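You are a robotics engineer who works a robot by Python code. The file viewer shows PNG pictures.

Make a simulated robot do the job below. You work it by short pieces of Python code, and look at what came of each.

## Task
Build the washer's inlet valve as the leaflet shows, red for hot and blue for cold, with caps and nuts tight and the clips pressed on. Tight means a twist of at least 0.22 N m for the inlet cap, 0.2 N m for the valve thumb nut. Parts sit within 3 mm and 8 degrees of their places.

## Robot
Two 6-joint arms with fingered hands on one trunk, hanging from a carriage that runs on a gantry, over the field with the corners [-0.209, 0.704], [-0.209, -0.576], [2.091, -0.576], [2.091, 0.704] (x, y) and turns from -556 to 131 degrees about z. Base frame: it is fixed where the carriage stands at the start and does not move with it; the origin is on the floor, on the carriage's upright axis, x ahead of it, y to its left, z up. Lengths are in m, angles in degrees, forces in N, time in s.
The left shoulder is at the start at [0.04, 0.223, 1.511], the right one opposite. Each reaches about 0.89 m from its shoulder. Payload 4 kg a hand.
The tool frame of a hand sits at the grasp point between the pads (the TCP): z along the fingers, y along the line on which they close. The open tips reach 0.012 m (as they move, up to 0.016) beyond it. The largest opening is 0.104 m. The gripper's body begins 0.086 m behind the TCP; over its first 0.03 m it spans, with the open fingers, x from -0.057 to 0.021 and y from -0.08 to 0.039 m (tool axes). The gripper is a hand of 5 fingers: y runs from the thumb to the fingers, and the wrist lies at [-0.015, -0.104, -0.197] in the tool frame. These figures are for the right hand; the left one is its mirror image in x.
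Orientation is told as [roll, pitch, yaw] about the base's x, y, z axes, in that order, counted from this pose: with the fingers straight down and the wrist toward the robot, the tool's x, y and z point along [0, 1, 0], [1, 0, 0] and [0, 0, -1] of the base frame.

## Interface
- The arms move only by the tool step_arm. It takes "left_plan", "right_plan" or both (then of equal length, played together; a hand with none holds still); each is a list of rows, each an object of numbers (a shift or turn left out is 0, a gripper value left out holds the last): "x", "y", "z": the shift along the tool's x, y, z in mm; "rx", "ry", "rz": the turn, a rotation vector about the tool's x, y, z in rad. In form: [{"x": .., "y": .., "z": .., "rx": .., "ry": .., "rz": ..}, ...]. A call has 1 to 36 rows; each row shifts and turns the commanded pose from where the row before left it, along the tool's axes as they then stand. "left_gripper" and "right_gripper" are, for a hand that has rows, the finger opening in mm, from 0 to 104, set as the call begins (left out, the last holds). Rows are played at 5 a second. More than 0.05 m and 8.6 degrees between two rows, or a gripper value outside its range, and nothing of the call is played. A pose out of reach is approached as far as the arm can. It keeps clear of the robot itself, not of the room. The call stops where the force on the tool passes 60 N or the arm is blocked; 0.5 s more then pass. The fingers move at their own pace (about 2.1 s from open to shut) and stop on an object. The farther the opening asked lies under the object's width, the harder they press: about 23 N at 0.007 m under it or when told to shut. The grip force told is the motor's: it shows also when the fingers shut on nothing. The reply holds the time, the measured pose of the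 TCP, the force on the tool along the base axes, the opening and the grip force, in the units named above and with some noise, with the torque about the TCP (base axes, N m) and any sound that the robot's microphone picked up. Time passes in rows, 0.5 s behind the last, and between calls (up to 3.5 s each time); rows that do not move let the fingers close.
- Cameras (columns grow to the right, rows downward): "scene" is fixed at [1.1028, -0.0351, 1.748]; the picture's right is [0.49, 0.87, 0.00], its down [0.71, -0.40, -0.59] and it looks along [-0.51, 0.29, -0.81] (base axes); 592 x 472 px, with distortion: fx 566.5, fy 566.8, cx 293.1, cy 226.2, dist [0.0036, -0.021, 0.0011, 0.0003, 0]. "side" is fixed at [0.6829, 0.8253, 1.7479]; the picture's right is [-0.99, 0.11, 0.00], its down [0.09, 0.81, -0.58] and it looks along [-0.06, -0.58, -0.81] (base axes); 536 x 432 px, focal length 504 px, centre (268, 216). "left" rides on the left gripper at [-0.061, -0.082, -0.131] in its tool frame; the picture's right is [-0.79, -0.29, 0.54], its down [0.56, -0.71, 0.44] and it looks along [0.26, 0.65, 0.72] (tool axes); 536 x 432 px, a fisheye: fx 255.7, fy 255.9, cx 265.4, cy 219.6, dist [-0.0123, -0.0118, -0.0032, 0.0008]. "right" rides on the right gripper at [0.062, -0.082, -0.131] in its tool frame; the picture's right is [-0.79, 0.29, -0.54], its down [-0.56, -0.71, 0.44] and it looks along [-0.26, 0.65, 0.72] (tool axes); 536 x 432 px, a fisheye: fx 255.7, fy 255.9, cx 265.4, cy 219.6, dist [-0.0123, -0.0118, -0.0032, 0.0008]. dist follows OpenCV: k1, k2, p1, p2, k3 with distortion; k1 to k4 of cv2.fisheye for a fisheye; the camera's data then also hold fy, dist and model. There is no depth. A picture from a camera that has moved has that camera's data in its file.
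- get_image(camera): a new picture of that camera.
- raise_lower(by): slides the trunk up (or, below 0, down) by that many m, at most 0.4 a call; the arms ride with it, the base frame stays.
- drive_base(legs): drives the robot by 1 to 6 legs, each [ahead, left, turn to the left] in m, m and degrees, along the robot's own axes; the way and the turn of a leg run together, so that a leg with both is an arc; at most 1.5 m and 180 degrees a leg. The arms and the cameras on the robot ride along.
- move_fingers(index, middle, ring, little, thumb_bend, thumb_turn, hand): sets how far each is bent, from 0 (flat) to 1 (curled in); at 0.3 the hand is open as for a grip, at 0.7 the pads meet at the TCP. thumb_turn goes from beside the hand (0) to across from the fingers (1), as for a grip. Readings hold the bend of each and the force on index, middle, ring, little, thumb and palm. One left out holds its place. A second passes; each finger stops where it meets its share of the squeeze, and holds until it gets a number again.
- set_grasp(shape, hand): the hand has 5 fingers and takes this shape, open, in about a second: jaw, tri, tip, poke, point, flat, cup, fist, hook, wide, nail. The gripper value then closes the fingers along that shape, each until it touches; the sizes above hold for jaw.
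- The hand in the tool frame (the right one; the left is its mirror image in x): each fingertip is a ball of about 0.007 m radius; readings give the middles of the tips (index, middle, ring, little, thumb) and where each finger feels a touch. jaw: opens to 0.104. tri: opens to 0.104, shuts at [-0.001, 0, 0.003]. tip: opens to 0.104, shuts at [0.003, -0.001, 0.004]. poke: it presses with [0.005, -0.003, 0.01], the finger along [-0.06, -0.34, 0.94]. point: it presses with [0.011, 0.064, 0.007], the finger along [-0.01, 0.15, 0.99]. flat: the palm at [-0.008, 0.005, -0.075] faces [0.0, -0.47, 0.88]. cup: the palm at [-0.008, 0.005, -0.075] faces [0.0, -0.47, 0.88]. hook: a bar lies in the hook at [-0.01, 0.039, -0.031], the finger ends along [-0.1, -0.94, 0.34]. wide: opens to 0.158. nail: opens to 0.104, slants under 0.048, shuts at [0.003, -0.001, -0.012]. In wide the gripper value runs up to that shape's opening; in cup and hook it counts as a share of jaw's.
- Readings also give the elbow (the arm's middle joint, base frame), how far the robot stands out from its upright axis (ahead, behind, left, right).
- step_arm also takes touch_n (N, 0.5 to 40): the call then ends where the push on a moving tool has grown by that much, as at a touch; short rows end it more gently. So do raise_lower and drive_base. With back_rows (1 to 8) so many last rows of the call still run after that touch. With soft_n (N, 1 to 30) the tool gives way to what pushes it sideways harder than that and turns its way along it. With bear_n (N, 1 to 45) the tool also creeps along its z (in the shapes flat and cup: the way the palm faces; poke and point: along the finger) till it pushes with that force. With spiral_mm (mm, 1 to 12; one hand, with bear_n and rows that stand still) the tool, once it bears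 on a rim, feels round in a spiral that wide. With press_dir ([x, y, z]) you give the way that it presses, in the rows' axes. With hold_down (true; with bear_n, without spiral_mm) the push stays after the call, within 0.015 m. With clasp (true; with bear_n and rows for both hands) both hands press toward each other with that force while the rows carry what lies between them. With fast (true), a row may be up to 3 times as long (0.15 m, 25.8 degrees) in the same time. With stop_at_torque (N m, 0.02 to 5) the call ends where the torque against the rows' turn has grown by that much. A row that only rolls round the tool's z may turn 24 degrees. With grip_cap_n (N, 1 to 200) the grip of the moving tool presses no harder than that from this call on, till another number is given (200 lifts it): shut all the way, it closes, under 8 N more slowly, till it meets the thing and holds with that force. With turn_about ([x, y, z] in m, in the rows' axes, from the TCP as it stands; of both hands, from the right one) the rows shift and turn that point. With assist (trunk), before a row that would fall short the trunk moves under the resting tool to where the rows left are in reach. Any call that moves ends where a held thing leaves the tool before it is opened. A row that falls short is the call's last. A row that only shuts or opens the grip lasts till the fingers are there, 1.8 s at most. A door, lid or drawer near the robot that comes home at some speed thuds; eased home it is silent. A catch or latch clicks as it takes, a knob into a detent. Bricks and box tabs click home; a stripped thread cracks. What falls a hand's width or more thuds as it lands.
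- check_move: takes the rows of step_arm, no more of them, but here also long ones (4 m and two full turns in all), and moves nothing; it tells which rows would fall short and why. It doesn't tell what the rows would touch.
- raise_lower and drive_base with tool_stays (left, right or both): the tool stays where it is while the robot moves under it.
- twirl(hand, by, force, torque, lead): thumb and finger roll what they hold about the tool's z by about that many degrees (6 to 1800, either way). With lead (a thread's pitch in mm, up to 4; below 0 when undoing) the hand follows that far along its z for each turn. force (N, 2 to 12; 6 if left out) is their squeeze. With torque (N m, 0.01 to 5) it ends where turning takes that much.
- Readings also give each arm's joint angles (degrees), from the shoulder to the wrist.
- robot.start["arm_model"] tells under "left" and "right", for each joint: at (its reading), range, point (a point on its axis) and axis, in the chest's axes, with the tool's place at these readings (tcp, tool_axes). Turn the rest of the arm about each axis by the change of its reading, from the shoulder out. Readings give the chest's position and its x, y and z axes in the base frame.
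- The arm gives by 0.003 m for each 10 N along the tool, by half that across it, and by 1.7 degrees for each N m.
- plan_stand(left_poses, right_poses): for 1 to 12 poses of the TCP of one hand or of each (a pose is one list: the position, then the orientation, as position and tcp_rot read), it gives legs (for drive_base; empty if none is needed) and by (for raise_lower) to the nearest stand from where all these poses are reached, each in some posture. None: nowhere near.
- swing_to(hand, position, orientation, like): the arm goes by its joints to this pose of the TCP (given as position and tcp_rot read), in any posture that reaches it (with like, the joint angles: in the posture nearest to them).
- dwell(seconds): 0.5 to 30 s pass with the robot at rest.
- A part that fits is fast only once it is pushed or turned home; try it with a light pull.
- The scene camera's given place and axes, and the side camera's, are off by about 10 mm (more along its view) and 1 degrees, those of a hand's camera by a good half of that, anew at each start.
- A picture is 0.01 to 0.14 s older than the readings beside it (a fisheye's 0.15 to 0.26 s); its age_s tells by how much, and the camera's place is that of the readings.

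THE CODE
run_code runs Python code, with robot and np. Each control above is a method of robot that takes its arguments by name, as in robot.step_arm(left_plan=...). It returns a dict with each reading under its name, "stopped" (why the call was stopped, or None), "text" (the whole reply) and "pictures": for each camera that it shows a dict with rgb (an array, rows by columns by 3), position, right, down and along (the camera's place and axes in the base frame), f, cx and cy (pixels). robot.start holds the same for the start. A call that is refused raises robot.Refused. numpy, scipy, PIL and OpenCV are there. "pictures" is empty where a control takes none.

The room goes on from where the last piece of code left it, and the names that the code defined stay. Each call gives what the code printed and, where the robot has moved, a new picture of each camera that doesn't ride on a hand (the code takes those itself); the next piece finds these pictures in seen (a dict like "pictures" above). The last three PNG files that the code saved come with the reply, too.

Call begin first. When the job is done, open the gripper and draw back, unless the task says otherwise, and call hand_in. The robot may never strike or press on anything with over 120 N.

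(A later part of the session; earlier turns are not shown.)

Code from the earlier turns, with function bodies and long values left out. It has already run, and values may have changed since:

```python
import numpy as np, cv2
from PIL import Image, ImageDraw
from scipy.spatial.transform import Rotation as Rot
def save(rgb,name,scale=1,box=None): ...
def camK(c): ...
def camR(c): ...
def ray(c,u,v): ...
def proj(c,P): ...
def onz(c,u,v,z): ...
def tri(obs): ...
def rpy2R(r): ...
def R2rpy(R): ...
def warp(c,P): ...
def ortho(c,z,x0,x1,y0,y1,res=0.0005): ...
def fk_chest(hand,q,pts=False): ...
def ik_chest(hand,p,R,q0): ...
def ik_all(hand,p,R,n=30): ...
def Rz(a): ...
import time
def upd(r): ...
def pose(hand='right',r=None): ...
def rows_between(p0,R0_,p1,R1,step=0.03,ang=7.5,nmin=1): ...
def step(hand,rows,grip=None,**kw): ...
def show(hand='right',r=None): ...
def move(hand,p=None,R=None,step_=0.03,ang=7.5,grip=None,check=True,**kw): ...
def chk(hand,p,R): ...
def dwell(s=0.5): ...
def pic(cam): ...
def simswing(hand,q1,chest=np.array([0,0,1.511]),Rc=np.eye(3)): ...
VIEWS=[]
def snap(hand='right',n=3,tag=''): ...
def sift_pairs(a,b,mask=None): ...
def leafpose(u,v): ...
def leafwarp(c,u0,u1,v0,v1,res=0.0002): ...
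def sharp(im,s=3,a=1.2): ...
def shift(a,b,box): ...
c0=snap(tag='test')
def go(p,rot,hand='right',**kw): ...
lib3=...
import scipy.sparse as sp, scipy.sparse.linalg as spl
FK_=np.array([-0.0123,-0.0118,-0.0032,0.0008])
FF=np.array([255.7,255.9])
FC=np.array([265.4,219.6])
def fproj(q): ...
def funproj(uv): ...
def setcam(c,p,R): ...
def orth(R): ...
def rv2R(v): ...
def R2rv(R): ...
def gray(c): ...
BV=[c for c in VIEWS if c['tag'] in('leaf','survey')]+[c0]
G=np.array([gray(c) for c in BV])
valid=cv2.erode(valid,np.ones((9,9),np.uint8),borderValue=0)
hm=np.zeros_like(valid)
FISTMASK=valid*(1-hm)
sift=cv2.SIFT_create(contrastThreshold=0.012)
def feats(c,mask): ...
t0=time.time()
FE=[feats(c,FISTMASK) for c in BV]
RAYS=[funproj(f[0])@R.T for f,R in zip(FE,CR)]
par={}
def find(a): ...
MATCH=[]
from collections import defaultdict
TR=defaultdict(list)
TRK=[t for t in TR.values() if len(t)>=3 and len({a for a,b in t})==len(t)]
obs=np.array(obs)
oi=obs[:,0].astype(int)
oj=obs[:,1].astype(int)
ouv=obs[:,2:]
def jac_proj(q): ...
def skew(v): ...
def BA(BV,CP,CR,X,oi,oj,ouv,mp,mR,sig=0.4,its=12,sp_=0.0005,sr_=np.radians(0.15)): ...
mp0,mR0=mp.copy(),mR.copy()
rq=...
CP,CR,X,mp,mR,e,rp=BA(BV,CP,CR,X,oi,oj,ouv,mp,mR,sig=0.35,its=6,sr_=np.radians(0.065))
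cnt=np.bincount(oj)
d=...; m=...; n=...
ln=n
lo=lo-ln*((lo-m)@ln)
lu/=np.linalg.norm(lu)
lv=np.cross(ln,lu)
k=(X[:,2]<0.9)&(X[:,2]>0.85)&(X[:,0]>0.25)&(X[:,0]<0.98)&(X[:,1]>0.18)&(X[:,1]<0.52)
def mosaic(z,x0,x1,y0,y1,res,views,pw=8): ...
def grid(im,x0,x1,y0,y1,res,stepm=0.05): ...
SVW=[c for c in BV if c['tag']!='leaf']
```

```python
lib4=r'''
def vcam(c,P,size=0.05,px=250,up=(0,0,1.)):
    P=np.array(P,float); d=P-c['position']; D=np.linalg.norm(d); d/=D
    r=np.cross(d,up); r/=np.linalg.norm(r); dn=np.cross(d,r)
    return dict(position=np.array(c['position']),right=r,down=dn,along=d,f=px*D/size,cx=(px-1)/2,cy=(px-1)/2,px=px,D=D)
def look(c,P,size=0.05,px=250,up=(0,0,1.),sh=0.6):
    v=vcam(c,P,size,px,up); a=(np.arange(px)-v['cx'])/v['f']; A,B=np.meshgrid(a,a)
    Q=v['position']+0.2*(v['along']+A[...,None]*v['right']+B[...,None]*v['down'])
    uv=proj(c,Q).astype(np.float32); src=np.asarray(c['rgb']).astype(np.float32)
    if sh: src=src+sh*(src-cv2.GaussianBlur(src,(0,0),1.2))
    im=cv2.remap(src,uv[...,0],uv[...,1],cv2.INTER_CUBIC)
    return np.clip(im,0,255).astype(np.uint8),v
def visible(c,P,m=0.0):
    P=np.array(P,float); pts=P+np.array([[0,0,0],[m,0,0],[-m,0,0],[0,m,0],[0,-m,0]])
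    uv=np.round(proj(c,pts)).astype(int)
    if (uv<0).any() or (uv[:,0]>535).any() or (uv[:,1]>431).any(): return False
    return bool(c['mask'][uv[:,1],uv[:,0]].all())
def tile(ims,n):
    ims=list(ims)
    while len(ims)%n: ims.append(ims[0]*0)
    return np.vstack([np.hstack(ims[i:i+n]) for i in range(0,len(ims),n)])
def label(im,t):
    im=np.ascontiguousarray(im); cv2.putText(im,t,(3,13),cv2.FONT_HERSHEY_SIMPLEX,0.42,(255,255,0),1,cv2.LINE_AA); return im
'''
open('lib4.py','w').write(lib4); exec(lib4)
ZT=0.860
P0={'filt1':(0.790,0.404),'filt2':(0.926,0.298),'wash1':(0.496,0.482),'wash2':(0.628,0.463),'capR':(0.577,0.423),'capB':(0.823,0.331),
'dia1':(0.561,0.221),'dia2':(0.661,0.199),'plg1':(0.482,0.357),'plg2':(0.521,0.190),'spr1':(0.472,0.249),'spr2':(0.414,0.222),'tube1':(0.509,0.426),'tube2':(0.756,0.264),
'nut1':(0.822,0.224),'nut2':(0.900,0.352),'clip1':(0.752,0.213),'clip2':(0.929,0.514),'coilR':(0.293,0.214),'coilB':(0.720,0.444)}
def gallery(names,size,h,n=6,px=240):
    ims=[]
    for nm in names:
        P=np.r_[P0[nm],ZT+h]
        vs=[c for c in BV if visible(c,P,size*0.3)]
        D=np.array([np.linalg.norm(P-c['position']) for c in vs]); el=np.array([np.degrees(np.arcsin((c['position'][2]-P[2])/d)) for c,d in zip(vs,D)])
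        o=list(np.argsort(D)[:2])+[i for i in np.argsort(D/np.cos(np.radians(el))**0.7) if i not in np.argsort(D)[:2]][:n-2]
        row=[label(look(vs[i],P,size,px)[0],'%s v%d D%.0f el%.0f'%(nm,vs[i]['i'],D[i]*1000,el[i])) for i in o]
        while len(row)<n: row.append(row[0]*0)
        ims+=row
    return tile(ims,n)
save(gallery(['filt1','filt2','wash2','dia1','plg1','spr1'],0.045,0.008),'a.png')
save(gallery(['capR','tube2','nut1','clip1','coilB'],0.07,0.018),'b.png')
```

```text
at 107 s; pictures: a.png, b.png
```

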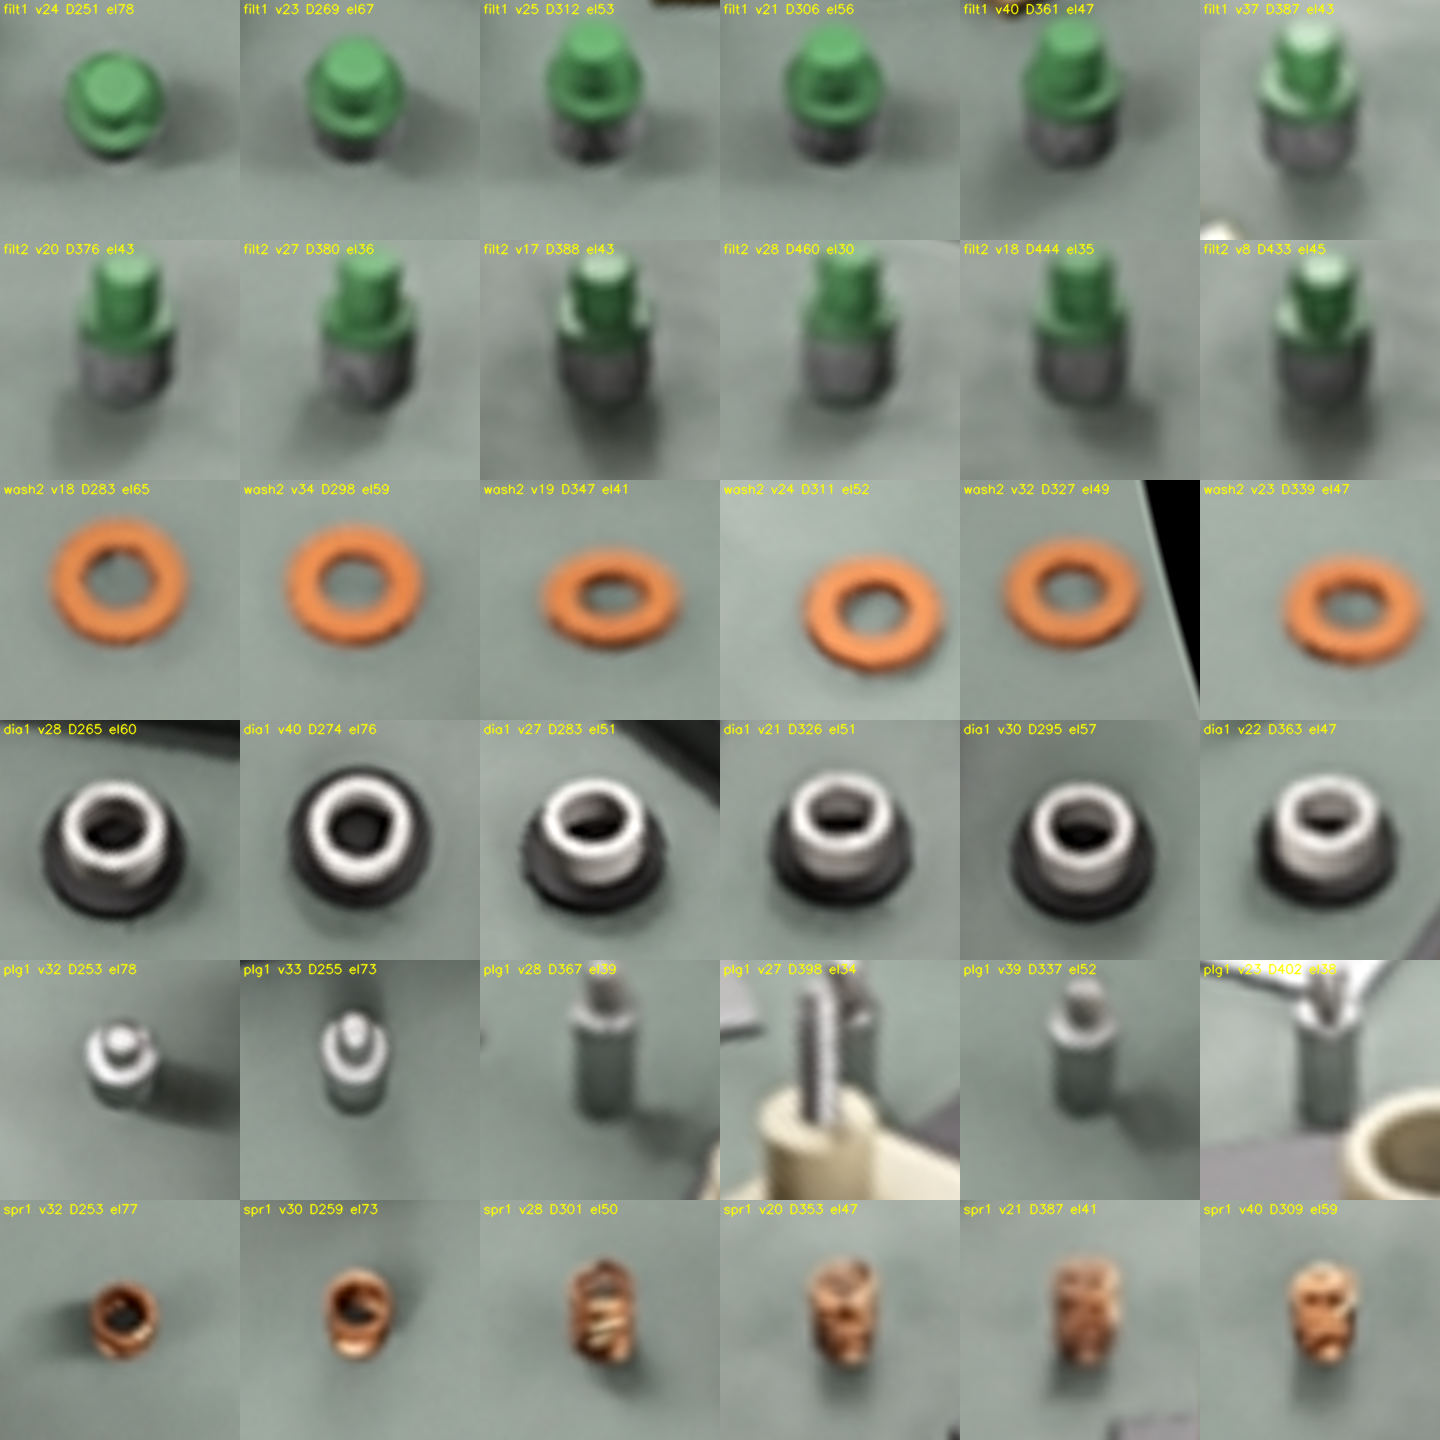

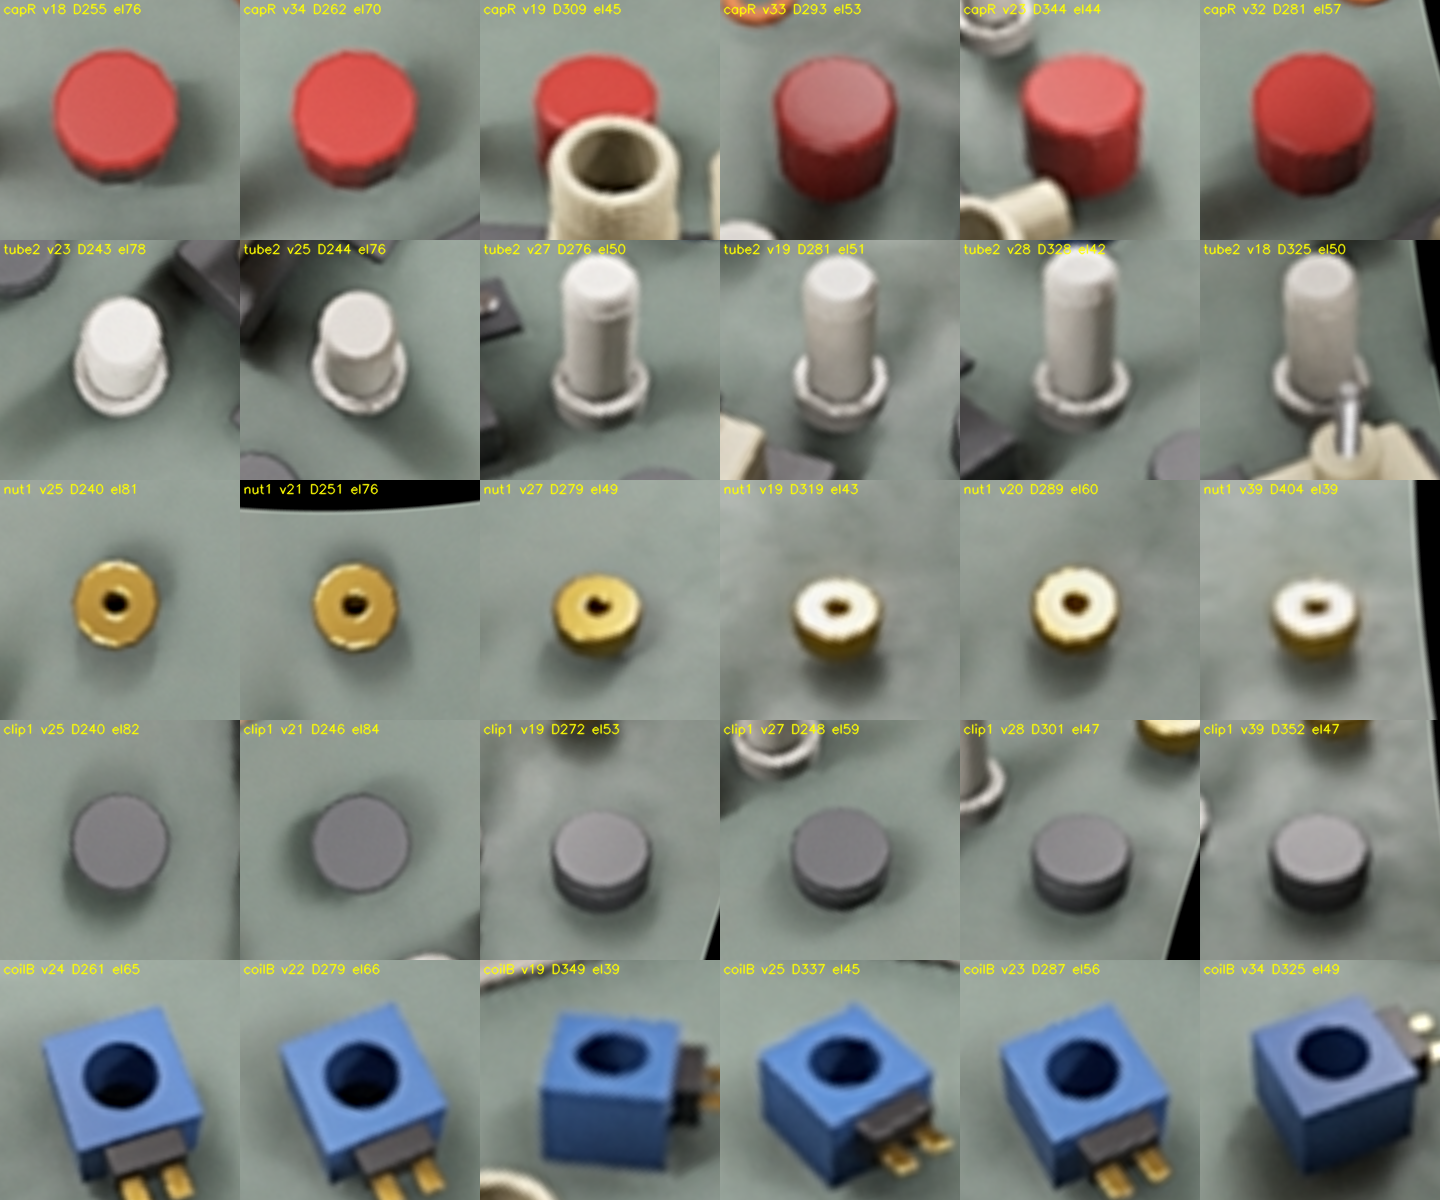

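```python
lib5=r'''
from scipy.ndimage import map_coordinates
# object = dict(p,R,prims); prim ('c',x,y,z0,z1,r,rin) or ('b',x,y,z0,z1,hx,hy)
def OBJ(p,prims,R=None,name=''): return dict(p=np.array(p,float),R=np.eye(3) if R is None else R,prims=prims,name=name)
def edges(o,cp,ns=None):
    cl=(cp-o['p'])@o['R']; P=[];T=[];NS=[]; k=0
    def n_(L):
        nonlocal k
        n=ns[k] if ns is not None else int(np.clip(L/0.0016,3,60)); k+=1; NS.append(n); return n
    for pr in o['prims']:
        fl=pr[7] if len(pr)>7 else 'tbsi'
        if pr[0]=='c':
            _,x,y,z0,z1,r,ri=pr[:7]
            for rr,z,f in ((r,z1,'t'),(r,z0,'b'),(ri,z1,'i')):
                if f not in fl or (f=='i' and ri==0): continue
                n=n_(2*np.pi*rr); a=(np.arange(n)+.5)*2*np.pi/n
                P.append(np.c_[x+rr*np.cos(a),y+rr*np.sin(a),np.full(n,z)]); T.append(np.c_[-np.sin(a),np.cos(a),0*a])
            if 's' in fl:
                d=np.hypot(cl[0]-x,cl[1]-y); a0=np.arctan2(cl[1]-y,cl[0]-x); da=np.arccos(min(r/d,1))
                for s in (-1,1):
                    n=n_((z1-z0)*0.7); z=z0+(z1-z0)*(np.arange(n)+.5)/n
                    P.append(np.c_[np.full(n,x+r*np.cos(a0+s*da)),np.full(n,y+r*np.sin(a0+s*da)),z]); T.append(np.tile([0,0,1.],(n,1)))
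        else:
            _,x,y,z0,z1,hx,hy=pr[:7]; C=np.array([[x-hx,y-hy],[x+hx,y-hy],[x+hx,y+hy],[x-hx,y+hy]])
            for i in range(4):
                segs=[]
                if 't' in fl: segs.append((np.r_[C[i],z1],np.r_[C[(i+1)%4],z1]))
                if 'b' in fl: segs.append((np.r_[C[i],z0],np.r_[C[(i+1)%4],z0]))
                if 's' in fl: segs.append((np.r_[C[i],z0],np.r_[C[i],z1]))
                for a,b in segs:
                    L=np.linalg.norm(b-a); n=n_(L*0.6); s=(np.arange(n)+1)/(n+1)
                    P.append(a+s[:,None]*(b-a)); T.append(np.tile((b-a)/max(L,1e-9),(n,1)))
    if not P: return np.zeros((0,3)),np.zeros((0,3)),NS
    return np.vstack(P)@o['R'].T+o['p'],np.vstack(T)@o['R'].T,NS
def occluded(P,cp,objs,eps=0.0003):
    occ=np.zeros(len(P),bool)
    for o in objs:
        A=(P-o['p'])@o['R']; D=(cp-o['p'])@o['R']-A; D=np.where(np.abs(D)<1e-12,1e-12,D)
        for pr in o['prims']:
            x,y,z0,z1=pr[1:5]; e=min(eps,(z1-z0)/4)
            ta=(z0+e-A[:,2])/D[:,2]; tb=(z1-e*0.3-A[:,2])/D[:,2]; t0=np.maximum(np.minimum(ta,tb),0); t1=np.minimum(np.maximum(ta,tb),1)
            ax=A[:,0]-x; ay=A[:,1]-y
            if pr[0]=='c':
                r=pr[5]-eps*0.3; a=D[:,0]**2+D[:,1]**2; b=ax*D[:,0]+ay*D[:,1]; cc=ax*ax+ay*ay-r*r; ds=b*b-a*cc; s=np.sqrt(np.maximum(ds,0))
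                u0=np.maximum(t0,(-b-s)/a); u1=np.minimum(t1,(-b+s)/a); hit=(ds>0)&(u1>u0)
                if pr[6]>0:
                    ri=pr[6]+eps; hit&=(np.hypot(ax+u0*D[:,0],ay+u0*D[:,1])>ri)|(np.hypot(ax+u1*D[:,0],ay+u1*D[:,1])>ri)
                occ|=hit
            else:
                for q,dd,h in ((ax,D[:,0],pr[5]-eps*0.3),(ay,D[:,1],pr[6]-eps*0.3)):
                    ta=(-h-q)/dd; tb=(h-q)/dd; t0=np.maximum(t0,np.minimum(ta,tb)); t1=np.minimum(t1,np.maximum(ta,tb))
                occ|=t1>t0
    return occ
def measure(c,P,T,L=3.0,gmin=5):
    uv=proj(c,P); t=proj(c,P+T*1e-4)-uv; tl=np.linalg.norm(t,axis=1,keepdims=True); t=t/(tl+1e-12); n=np.c_[-t[:,1],t[:,0]]
    s=np.arange(-L-1,L+1.01,0.25); img=np.asarray(c['rgb'],np.float32); prof=0
    for k in (-0.8,0,0.8):
        q=(uv[:,None,:]+k*t[:,None,:]+s[None,:,None]*n[:,None,:]).astype(np.float32)
        prof=prof+cv2.remap(img,q[...,0],q[...,1],cv2.INTER_CUBIC)/3
    g=np.linalg.norm(prof[:,4:]-prof[:,:-4],axis=2)/np.sqrt(3); s=s[2:-2]
    pk=(g[:,1:-1]>=g[:,:-2])&(g[:,1:-1]>g[:,2:]); sc_=np.where(pk,g[:,1:-1]**0.7*np.exp(-0.5*(s[1:-1]/(L*0.6))**2),0)
    j=sc_.argmax(1)+1; i=np.arange(len(P)); a,b,d=g[i,j-1],g[i,j],g[i,j+1]
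    off=s[j]+0.25*np.clip(0.5*(a-d)/np.minimum(a-2*b+d,-1e-6),-1,1)
    w=np.where((sc_.max(1)>0)&(b>gmin),np.minimum(b/20,1),0)
    return uv+off[:,None]*n,n,w
def inmask(c,uv):
    u=np.round(uv).astype(int); ok=(u[:,0]>2)&(u[:,1]>2)&(u[:,0]<c['rgb'].shape[1]-3)&(u[:,1]<c['rgb'].shape[0]-3)
    m=c.get('mask')
    if m is not None: ok[ok]=m[u[ok,1],u[ok,0]]>0
    return ok
def gather(c,objs,occ,L,gmin=5):
    cp=np.array(c['position']); E=[edges(o,cp) for o in objs]; P=np.vstack([e[0] for e in E]); T=np.vstack([e[1] for e in E])
    ok=inmask(c,proj(c,P)); idx=np.where(ok)[0]
    if len(idx): idx=idx[~occluded(P[idx],cp,list(objs)+list(occ))]
    if len(idx)<3: return None
    m,n,w=measure(c,P[idx],T[idx],L,gmin); k=w>0
    return dict(ns=[e[2] for e in E],idx=idx[k],m=m[k],n=n[k],w=w[k],P=P[idx[k]])
def fitmodel(fn,x0,views,occ=(),Ls=(4,3,2,1.5,1.5),prior=None,sig=0.35,verbose=False,gmin=5):
    # fn(x,c)->objs ; prior: sd array about x0
    x0=np.array(x0,float); x=x0.copy(); sd=np.full(len(x),0.01) if prior is None else np.array(prior,float)
    for L in Ls:
        Gs=[(c,gather(c,fn(x,c),occ(c) if callable(occ) else occ,L,gmin)) for c in views]; Gs=[(c,g) for c,g in Gs if g is not None and len(g['w'])]
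        if not Gs: return x,dict(n=0,sd=sd,rms=9)
        def res(x):
            out=[]
            for c,g in Gs:
                P=np.vstack([edges(o,np.array(c['position']),ns)[0] for o,ns in zip(fn(x,c),g['ns'])])[g['idx']]
                out.append(((proj(c,P)-g['m'])*g['n']).sum(1))
            return np.concatenate(out)
        w0=np.concatenate([g['w'] for c,g in Gs]); r0=res(x)
        J=np.array([(res(x+np.eye(len(x))[a]*1e-6)-r0)/1e-6 for a in range(len(x))]).T; dx=np.zeros(len(x))
        for it in range(8):
            r=r0+J@dx; s=max(sig,L*0.25); w=w0/(1+(r/s)**2)/sig**2/3
            H=J.T@(J*w[:,None])+np.diag(1/sd**2); dx=dx-np.linalg.solve(H,J.T@(w*r)+(x+dx-x0)/sd**2)
        x=x+dx
    r=r0+J@dx
    return x,dict(n=len(r),sd=np.sqrt(np.diag(np.linalg.inv(H))),rms=float(np.median(np.abs(r))),H=H)
def overlay(c,objs,P,size=0.05,px=250,occ=(),txt=None,col=(255,0,255),hidden=False):
    im,v=look(c,P,size,px); im=np.ascontiguousarray(im); cp=np.array(c['position'])
    for o in objs:
        Q,_,_=edges(o,cp)
        if not len(Q): continue
        k=~occluded(Q,cp,list(objs)+list(occ))
        for (u,w),kk in zip(proj(v,Q),k):
            if abs(u)<5000 and abs(w)<5000 and (kk or hidden): cv2.circle(im,(int(u*16),int(w*16)),14,col if kk else (0,255,255),-1,cv2.LINE_AA,4)
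    return label(im,txt if txt is not None else 'v%s'%c.get('i'))
def C_(z0,z1,r,ri=0,fl='tbsi',x=0,y=0): return ('c',x,y,z0,z1,r,ri,fl)
def B_(x,y,z0,z1,hx,hy,fl='tbs'): return ('b',x,y,z0,z1,hx,hy,fl)
SHAPE={
'filt':lambda d:[C_(0,d[0],d[1],0,'bs'),C_(d[0],d[2],d[3]),C_(d[2],d[4],d[5],0,'ts')],
'wash':lambda d:[C_(0,d[0],d[1],d[2])],
'cap':lambda d:[C_(0,d[0],d[1])],
'dia':lambda d:[C_(0,d[0],d[1]),C_(d[0],d[2],d[3],d[4])],
'plg':lambda d:[C_(0,d[0],d[1]),C_(d[0],d[2],d[3],0,'ts')],
'spr':lambda d:[C_(0,d[0],d[1],d[2])],
'tube':lambda d:[C_(0,d[0],d[1]),C_(d[0],d[2],d[3],0,'s'),C_(d[2],d[4],d[5],0,'t')],
'nut':lambda d:[C_(0,d[0],d[1],0,'bs'),C_(d[0],d[2],d[3],d[4])],
'clip':lambda d:[C_(0,d[0],d[1])],
'coil':lambda d:[B_(0,0,0,d[0],d[1],d[2]),C_(d[0]-1e-4,d[0],d[3]+1e-4,d[3],'i'),B_(0,-d[2]-d[4]/2,d[5],d[6],d[7],d[4]/2)],
}
'''
open('lib5.py','w').write(lib5); exec(lib5)
DIM={'filt':[15,8,18,9,31,5.5],'wash':[3,12.5,7],'cap':[29,17.5],'dia':[3,13.5,13,9.5,6.5],'plg':[24,6,34,3],'spr':[18,6,4],'tube':[12,13.5,58,10,62,8],'nut':[4,9,12,12,3.5],'clip':[12,14],'coil':[32,18,20,10.5,8,10,24,11]}
DIM={k:np.array(v)/1000 for k,v in DIM.items()}
def kind(nm): return nm[:-1]
PART={nm:dict(p=np.r_[P0[nm],ZT],R=np.eye(3)) for nm in P0}
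PART['coilB']['R']=Rz(50); PART['coilR']['R']=Rz(-133)
def pobj(nm,p=None,R=None): return OBJ(PART[nm]['p'] if p is None else p,SHAPE[kind(nm)](DIM[kind(nm)]),PART[nm]['R'] if R is None else R,nm)
def nearviews(P,n=12,m=0.012,V=None):
    vs=[c for c in (V or BV) if visible(c,P,m)]; vs.sort(key=lambda c:np.linalg.norm(c['position']-P)); return vs[:n]
VOCC=[OBJ([0.617,0.315,ZT],[B_(0,0,0,0.016,0.105,0.065),B_(0,-0.027,0.016,0.046,0.083,0.022),C_(0,0.085,0.015,x=-0.03,y=0.04),C_(0,0.085,0.015,x=0.03,y=0.04),B_(0,0.02,0,0.05,0.046,0.04)])]
t0=time.time()
def fitkind(k,names,Ls=(4,3,2,1.5,1.5)):
    nd=len(DIM[k]); VS={nm:nearviews(PART[nm]['p']+[0,0,0.01]) for nm in names}
    ids={nm:{c['i'] for c in VS[nm]} for nm in names}; views=[c for c in BV if any(c['i'] in ids[nm] for nm in names)]
    def fn(x,c): return [OBJ([x[nd+3*j],x[nd+3*j+1],ZT],SHAPE[k](x[:nd]),PART[nm]['R']@rv2R([0,0,x[nd+3*j+2]*20])) for j,nm in enumerate(names) if c['i'] in ids[nm]]
    x0=np.r_[DIM[k],np.concatenate([np.r_[PART[nm]['p'][:2],0] for nm in names])]
    x,inf=fitmodel(fn,x0,views,VOCC+[pobj(n) for n in PART if n not in names],Ls,prior=np.r_[[0.002]*nd,[0.005,0.005,0.005 if k=='coil' else 1e-7]*len(names)])
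    DIM[k]=x[:nd]
    for j,nm in enumerate(names): PART[nm]['p']=np.r_[x[nd+3*j:nd+3*j+2],ZT]; PART[nm]['R']=PART[nm]['R']@rv2R([0,0,x[nd+3*j+2]*20])
    print(k,np.round(DIM[k]*1000,1),[PART[nm]['p'][:2] for nm in names],inf['n'],round(inf['rms'],2))
KN={k:[nm for nm in PART if kind(nm)==k] for k in DIM}
for k in DIM: fitkind(k,KN[k])
print(time.time()-t0)
def checkparts(names,n=3,px=240):
    ims=[]
    for nm in names:
        o=pobj(nm); h=max(p[4] for p in o['prims']); P=o['p']+[0,0,h/2]; vs=nearviews(P,10); vs.sort(key=lambda c:-(c['position'][2]-P[2])/np.linalg.norm(c['position']-P))
        for j in np.linspace(0,len(vs)-1,n).astype(int): ims.append(overlay(vs[j],[o],P,0.075 if kind(nm) in('tube','coil') else 0.05,px,txt=nm+' v%d'%vs[j]['i']))
    return tile(ims,6)
save(checkparts([v[0] for v in KN.values()]),'a.png'); save(checkparts([v[1] for v in KN.values()]),'b.png')
```

```text
filt [14.7  8.2 17.5  9.  29.9  5.2] [array([0.7891, 0.4062]), array([0.9285, 0.2976])] 2388 0.38
wash [ 0.4 11.1  8.5] [array([0.4952, 0.4857]), array([0.63  , 0.4671])] 2311 0.44
cap [26.6 17.1] [array([0.5758, 0.4244]), array([0.8215, 0.3313])] 2451 0.33
dia [ 2.3 13.6 14.1  9.1  6. ] [array([0.5597, 0.2206]), array([0.6612, 0.1992])] 3720 0.32
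plg [23.7  5.6 33.5  2. ] [array([0.4822, 0.358 ]), array([0.5202, 0.1894])] 1334 0.35
spr [18.8  4.4  4.3] [array([0.4717, 0.2493]), array([0.4144, 0.2223])] 1490 0.42
tube [10.  13.9 58.   9.9 62.   8. ] [array([0.5084, 0.4272]), array([0.7559, 0.264 ])] 2610 0.33
nut [ 5.3  6.7 14.9 11.9  3.3] [array([0.8218, 0.2251]), array([0.9011, 0.3527])] 2120 0.3
clip [14.2 13.6] [array([0.752 , 0.2129]), array([0.9255, 0.5111])] 1312 0.43
coil [28.5 17.7 17.8 10.2  8.8 13.6 26.3 10.7] [array([0.2958, 0.2143]), array([0.7225, 0.4412])] 3298 0.24
19.760066986083984
at 107 s; pictures: a.png, b.png
```

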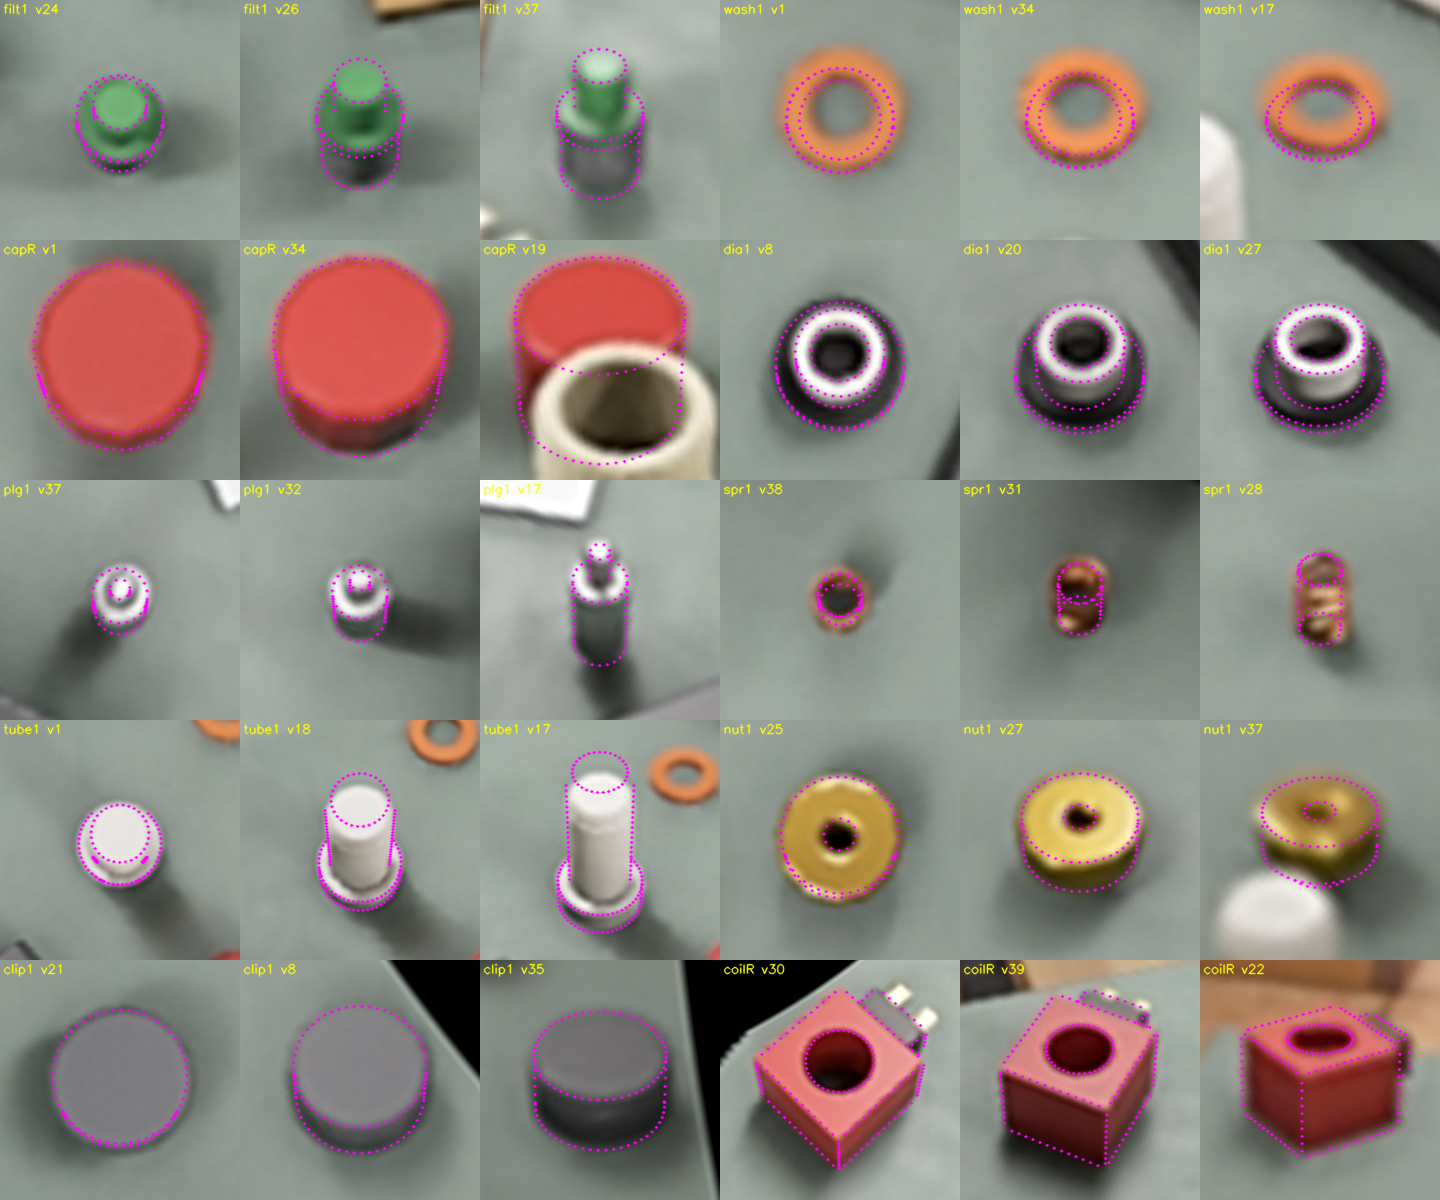

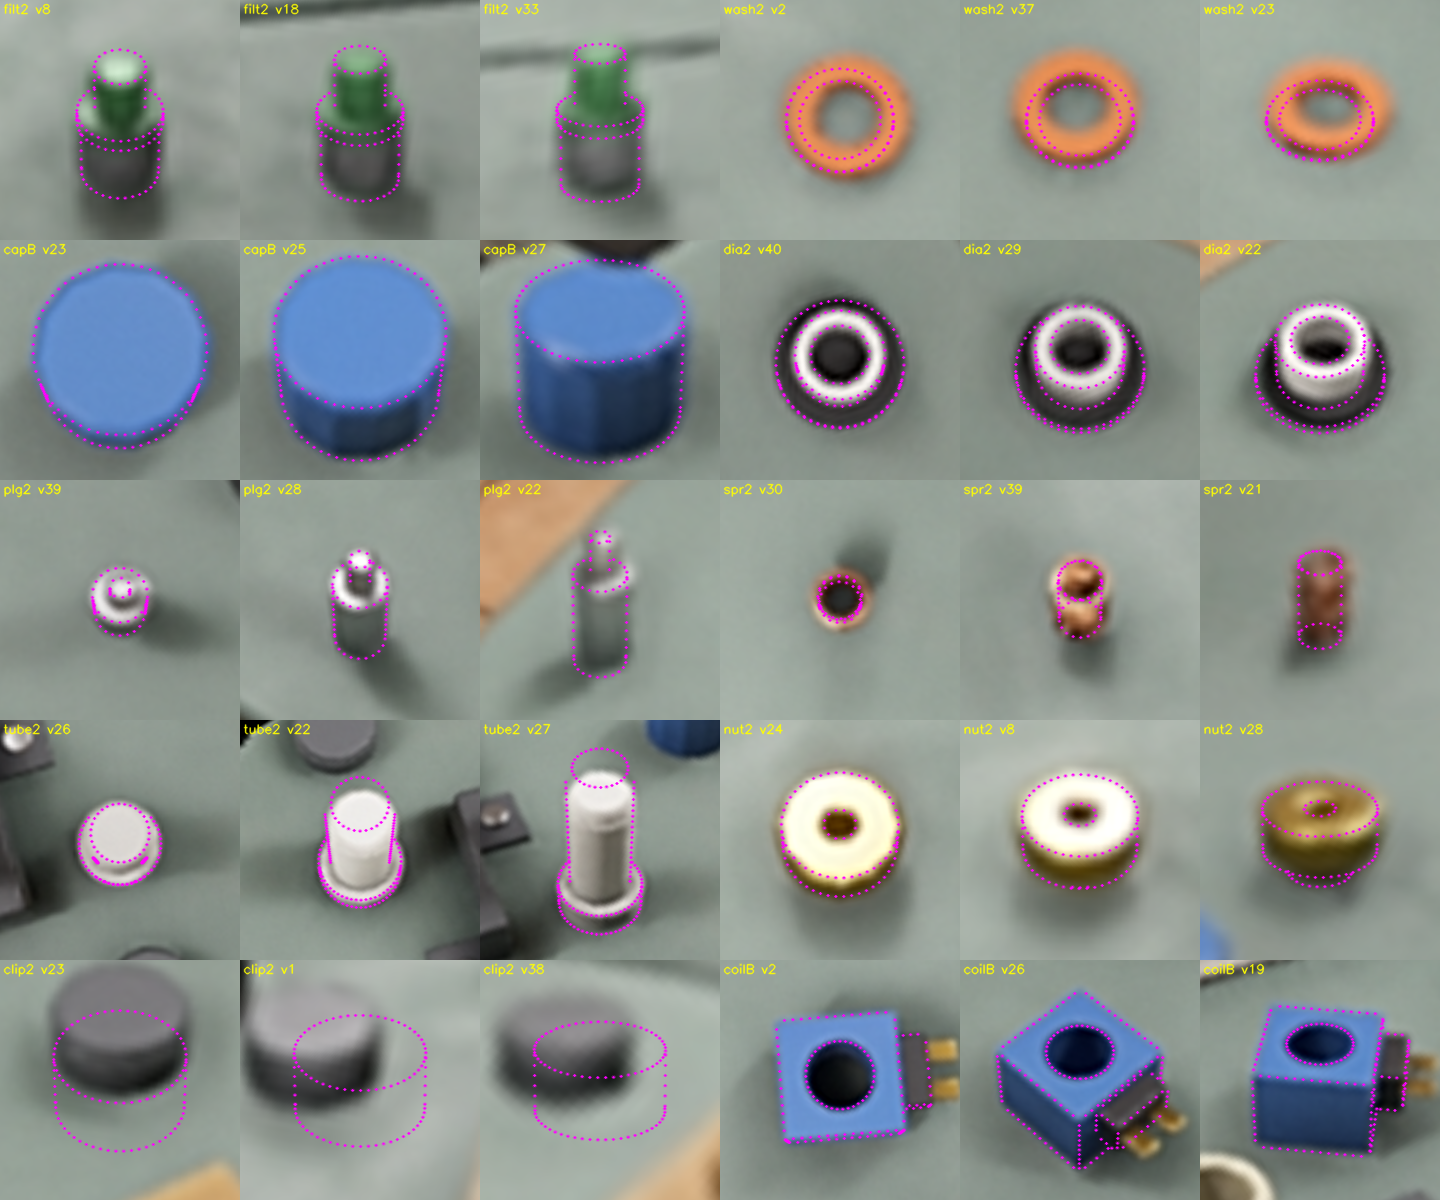

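```python
def chroma(c,w):
    d=dict(c); g=np.asarray(c['rgb'],np.float32)@np.array(w,np.float32); d['rgb']=np.repeat(g[...,None],3,2); return d
def fitkind(k,names,Ls=(4,3,2,1.5,1.5),ch=None,fix=(),sdd=0.002,n=12):
    nd=len(DIM[k]); VS={nm:nearviews(PART[nm]['p']+[0,0,0.01],n) for nm in names}
    ids={nm:{c['i'] for c in VS[nm]} for nm in names}; views=[c for c in BV if any(c['i'] in ids[nm] for nm in names)]
    if ch: views=[chroma(c,ch) for c in views]
    def fn(x,c): return [OBJ([x[nd+3*j],x[nd+3*j+1],ZT],SHAPE[k](x[:nd]),PART[nm]['R']@rv2R([0,0,x[nd+3*j+2]*20])) for j,nm in enumerate(names) if c['i'] in ids[nm]]
    x0=np.r_[DIM[k],np.concatenate([np.r_[PART[nm]['p'][:2],0] for nm in names])]
    x,inf=fitmodel(fn,x0,views,VOCC+[pobj(n) for n in PART if n not in names],Ls,prior=np.r_[[1e-7 if i in fix else sdd for i in range(nd)],[0.005,0.005,0.005 if k=='coil' else 1e-7]*len(names)])
    DIM[k]=x[:nd]
    for j,nm in enumerate(names): PART[nm]['p']=np.r_[x[nd+3*j:nd+3*j+2],ZT]; PART[nm]['R']=PART[nm]['R']@rv2R([0,0,x[nd+3*j+2]*20])
    print(k,np.round(DIM[k]*1000,1),[PART[nm]['p'][:2] for nm in names],inf['n'],round(inf['rms'],2))
DIM['wash']=np.array([3.5,12.5,6.8])/1000; fitkind('wash',KN['wash'],ch=(1,-0.5,-0.5),Ls=(3,2,2,1.5))
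DIM['spr']=np.array([18,5.8,4.0])/1000; SHAPE['spr']=lambda d:[C_(0,d[0],d[1],d[2],'tbs')]; fitkind('spr',KN['spr'],ch=(1,-0.5,-0.5),Ls=(2,1.5,1.5),fix=(2,))
DIM['tube']=np.array([10,13.9,49,9.8,53,8])/1000; fitkind('tube',KN['tube'],Ls=(3,2,1.5),fix=(2,))
PART['clip2']['p']=np.r_[0.931,0.522,ZT]; fitkind('clip',KN['clip'],Ls=(5,4,3,2,1.5))
save(checkparts(['wash1','wash2','spr1','spr2','tube1','clip2']),'a.png')
# valve
def valve(d):
    x0,y0,yaw=d[:3]
    jz,jx,jy0,jy1, bz,bx,by, rx,rz,rr,ri, iy,iz,ir,ii, az,ax,ay, sx,sz,sr,tz,tr=d[3:]
    pr=[B_(0,(jy0+jy1)/2,0,jz,jx,(jy1-jy0)/2),B_(0,0,jz,bz,bx,by)]
    for s in (-1,1):
        pr+=[C_(bz,rz,rr,ri,x=s*rx),C_(az,iz,ir,ii,x=s*rx,y=iy),B_(s*rx,(ay+by)/2,jz,az,ax,(ay-by)/2),C_(bz,sz,sr,0,x=s*sx),C_(sz,tz,tr,0,'ts',x=s*sx)]
    pr+=[B_(0,0.06,jz+0.004,jz+0.02,0.008,0.045,'')]
    return OBJ([x0,y0,ZT],pr,rv2R([0,0,yaw*10]),'valve')
VD=np.r_[0.617,0.288,0,np.array([16,103,-33,92, 42,80,19, 30,50,18,14, 65,75,13,9.5, 45,14,80, 72,55,8,75,3])/1000]
vs=nearviews(np.array([0.617,0.31,0.91]),6,0.04)
save(tile([overlay(c,[valve(VD)],[0.617,0.31,0.90],0.22,500) for c in vs],3),'b.png')
```

```text
wash [ 3.2 12.8  6. ] [array([0.4948, 0.4877]), array([0.631 , 0.4687])] 2382 0.2
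spr [17.1  5.7  4. ] [array([0.4716, 0.2497]), array([0.4138, 0.2226])] 1050 0.43
tube [ 9.9 13.9 49.  10.  52.7  8.6] [array([0.5084, 0.4273]), array([0.7559, 0.2641])] 3225 0.34
clip [14.2 13.7] [array([0.752, 0.213]), array([0.9342, 0.5244])] 1802 0.3
at 107 s; pictures: a.png, b.png
```

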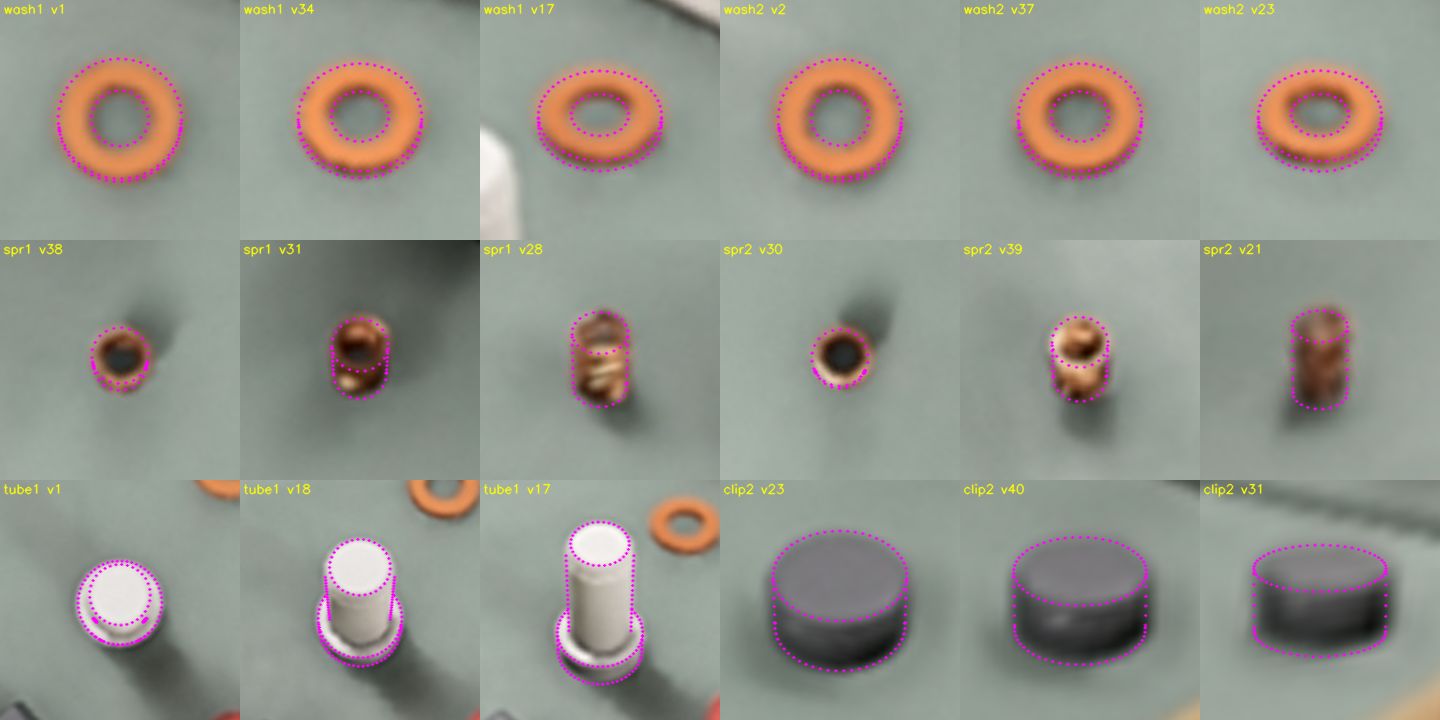

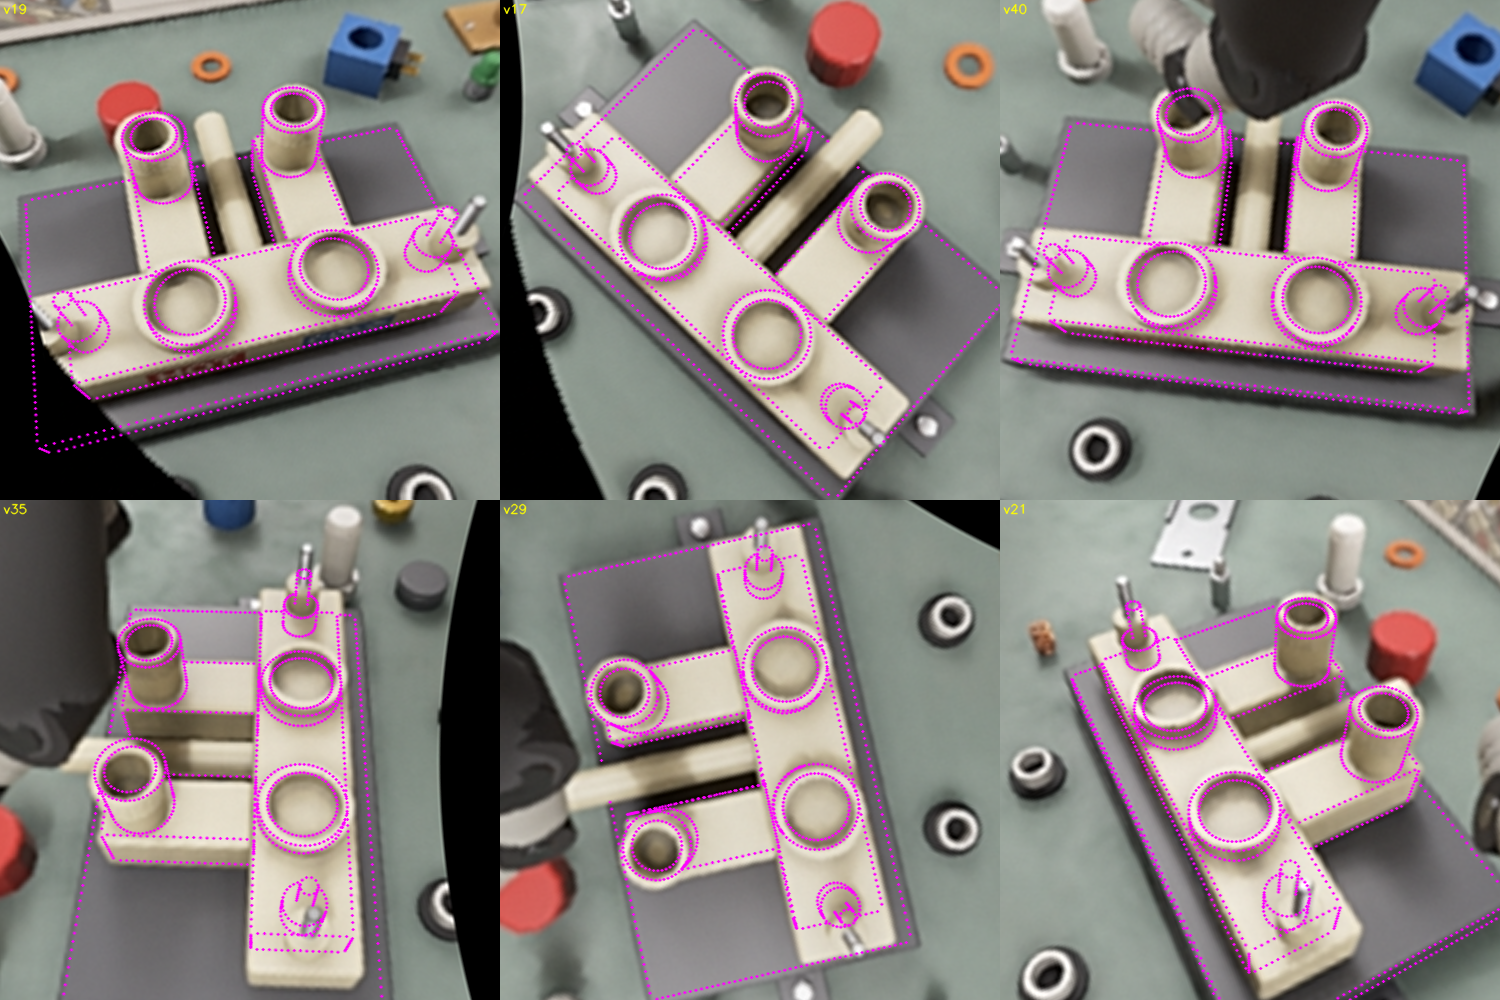

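```python
VN='x0 y0 yaw jz jx jy0 jy1 bz bx by rx rz rr ri iy iz ir ii az ax ay sx sz sr tz tr'.split()
VD=np.r_[0.617,0.288,0,np.array([16,103,-35,92, 42,91,20, 30,51,19,15, 64,77,14,10, 42,15,80, 78,58,8,80,2.7])/1000]
vs=nearviews(np.array([0.617,0.31,0.91]),18,0.02)
allp=[pobj(n) for n in PART]
VD,inf=fitmodel(lambda x,c:[valve(x)],VD,vs,allp,Ls=(6,4,3,2,2,1.5),prior=[0.004]*len(VD))
print({k:round(v*1000,1) for k,v in zip(VN,VD)},inf['n'],inf['rms'])
save(tile([overlay(c,[valve(VD)],[0.617,0.31,0.90],0.22,500) for c in vs[:6]],3),'b.png')
def plate(d,p=None,R=None):
    x,y,yaw,t,hx,hy,h1,r1,h2,r2,fx,fz,ft=d
    pr=[B_(0,0,0,t,hx,hy,'t')]+[C_(t-1e-4,t,r+1e-4,r,'i',x=s*h) for s in(-1,1) for h,r in((h1,r1),(h2,r2))]+[B_(0,s*(hy+ft/2),0,fz,fx,ft/2,'t') for s in (-1,1)]
    return OBJ([x,y,ZT] if p is None else p,pr,rv2R([0,0,yaw*10]) if R is None else R,'plate')
PD=np.r_[0.365,0.407,np.radians(-36.8)/10,np.array([2,90,20,30,10.5,78,3.5,50,7,1.5])/1000]
vs=nearviews(np.array([0.365,0.407,0.862]),10,0.03)
PD,inf=fitmodel(lambda x,c:[plate(x)],PD,vs,allp+[valve(VD)],Ls=(7,5,4,3,2,1.5),prior=[0.005,0.005,0.005,0.0005,0.004,0.002,0.001,0.001,0.002,0.001,0.004,0.003,0.0003])
print(np.round(PD*1000,1),np.degrees(PD[2]*10),inf['rms'])
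save(tile([overlay(c,[plate(PD)],[PD[0],PD[1],0.862],0.19,500) for c in vs[:3]+vs[-3:]],3),'a.png')
```

```text
{'x0': np.float64(616.1), 'y0': np.float64(287.5), 'yaw': np.float64(0.0), 'jz': np.float64(20.1), 'jx': np.float64(104.5), 'jy0': np.float64(-34.9), 'jy1': np.float64(94.0), 'bz': np.float64(44.7), 'bx': np.float64(93.5), 'by': np.float64(20.6), 'rx': np.float64(32.0), 'rz': np.float64(54.7), 'rr': np.float64(18.6), 'ri': np.float64(14.4), 'iy': np.float64(67.2), 'iz': np.float64(75.2), 'ir': np.float64(12.7), 'ii': np.float64(9.3), 'az': np.float64(44.6), 'ax': np.float64(14.9), 'ay': np.float64(81.8), 'sx': np.float64(82.2), 'sz': np.float64(60.1), 'sr': np.float64(7.8), 'tz': np.float64(81.2), 'tr': np.float64(2.0)} 18232 0.35277249062871396
[364.2 407.  -64.3   3.9  94.   21.9  32.   10.5  81.9   3.4  53.7   9.1  -0. ] -36.814468289263736 0.12818002580282192
at 107 s; pictures: b.png, a.png
```

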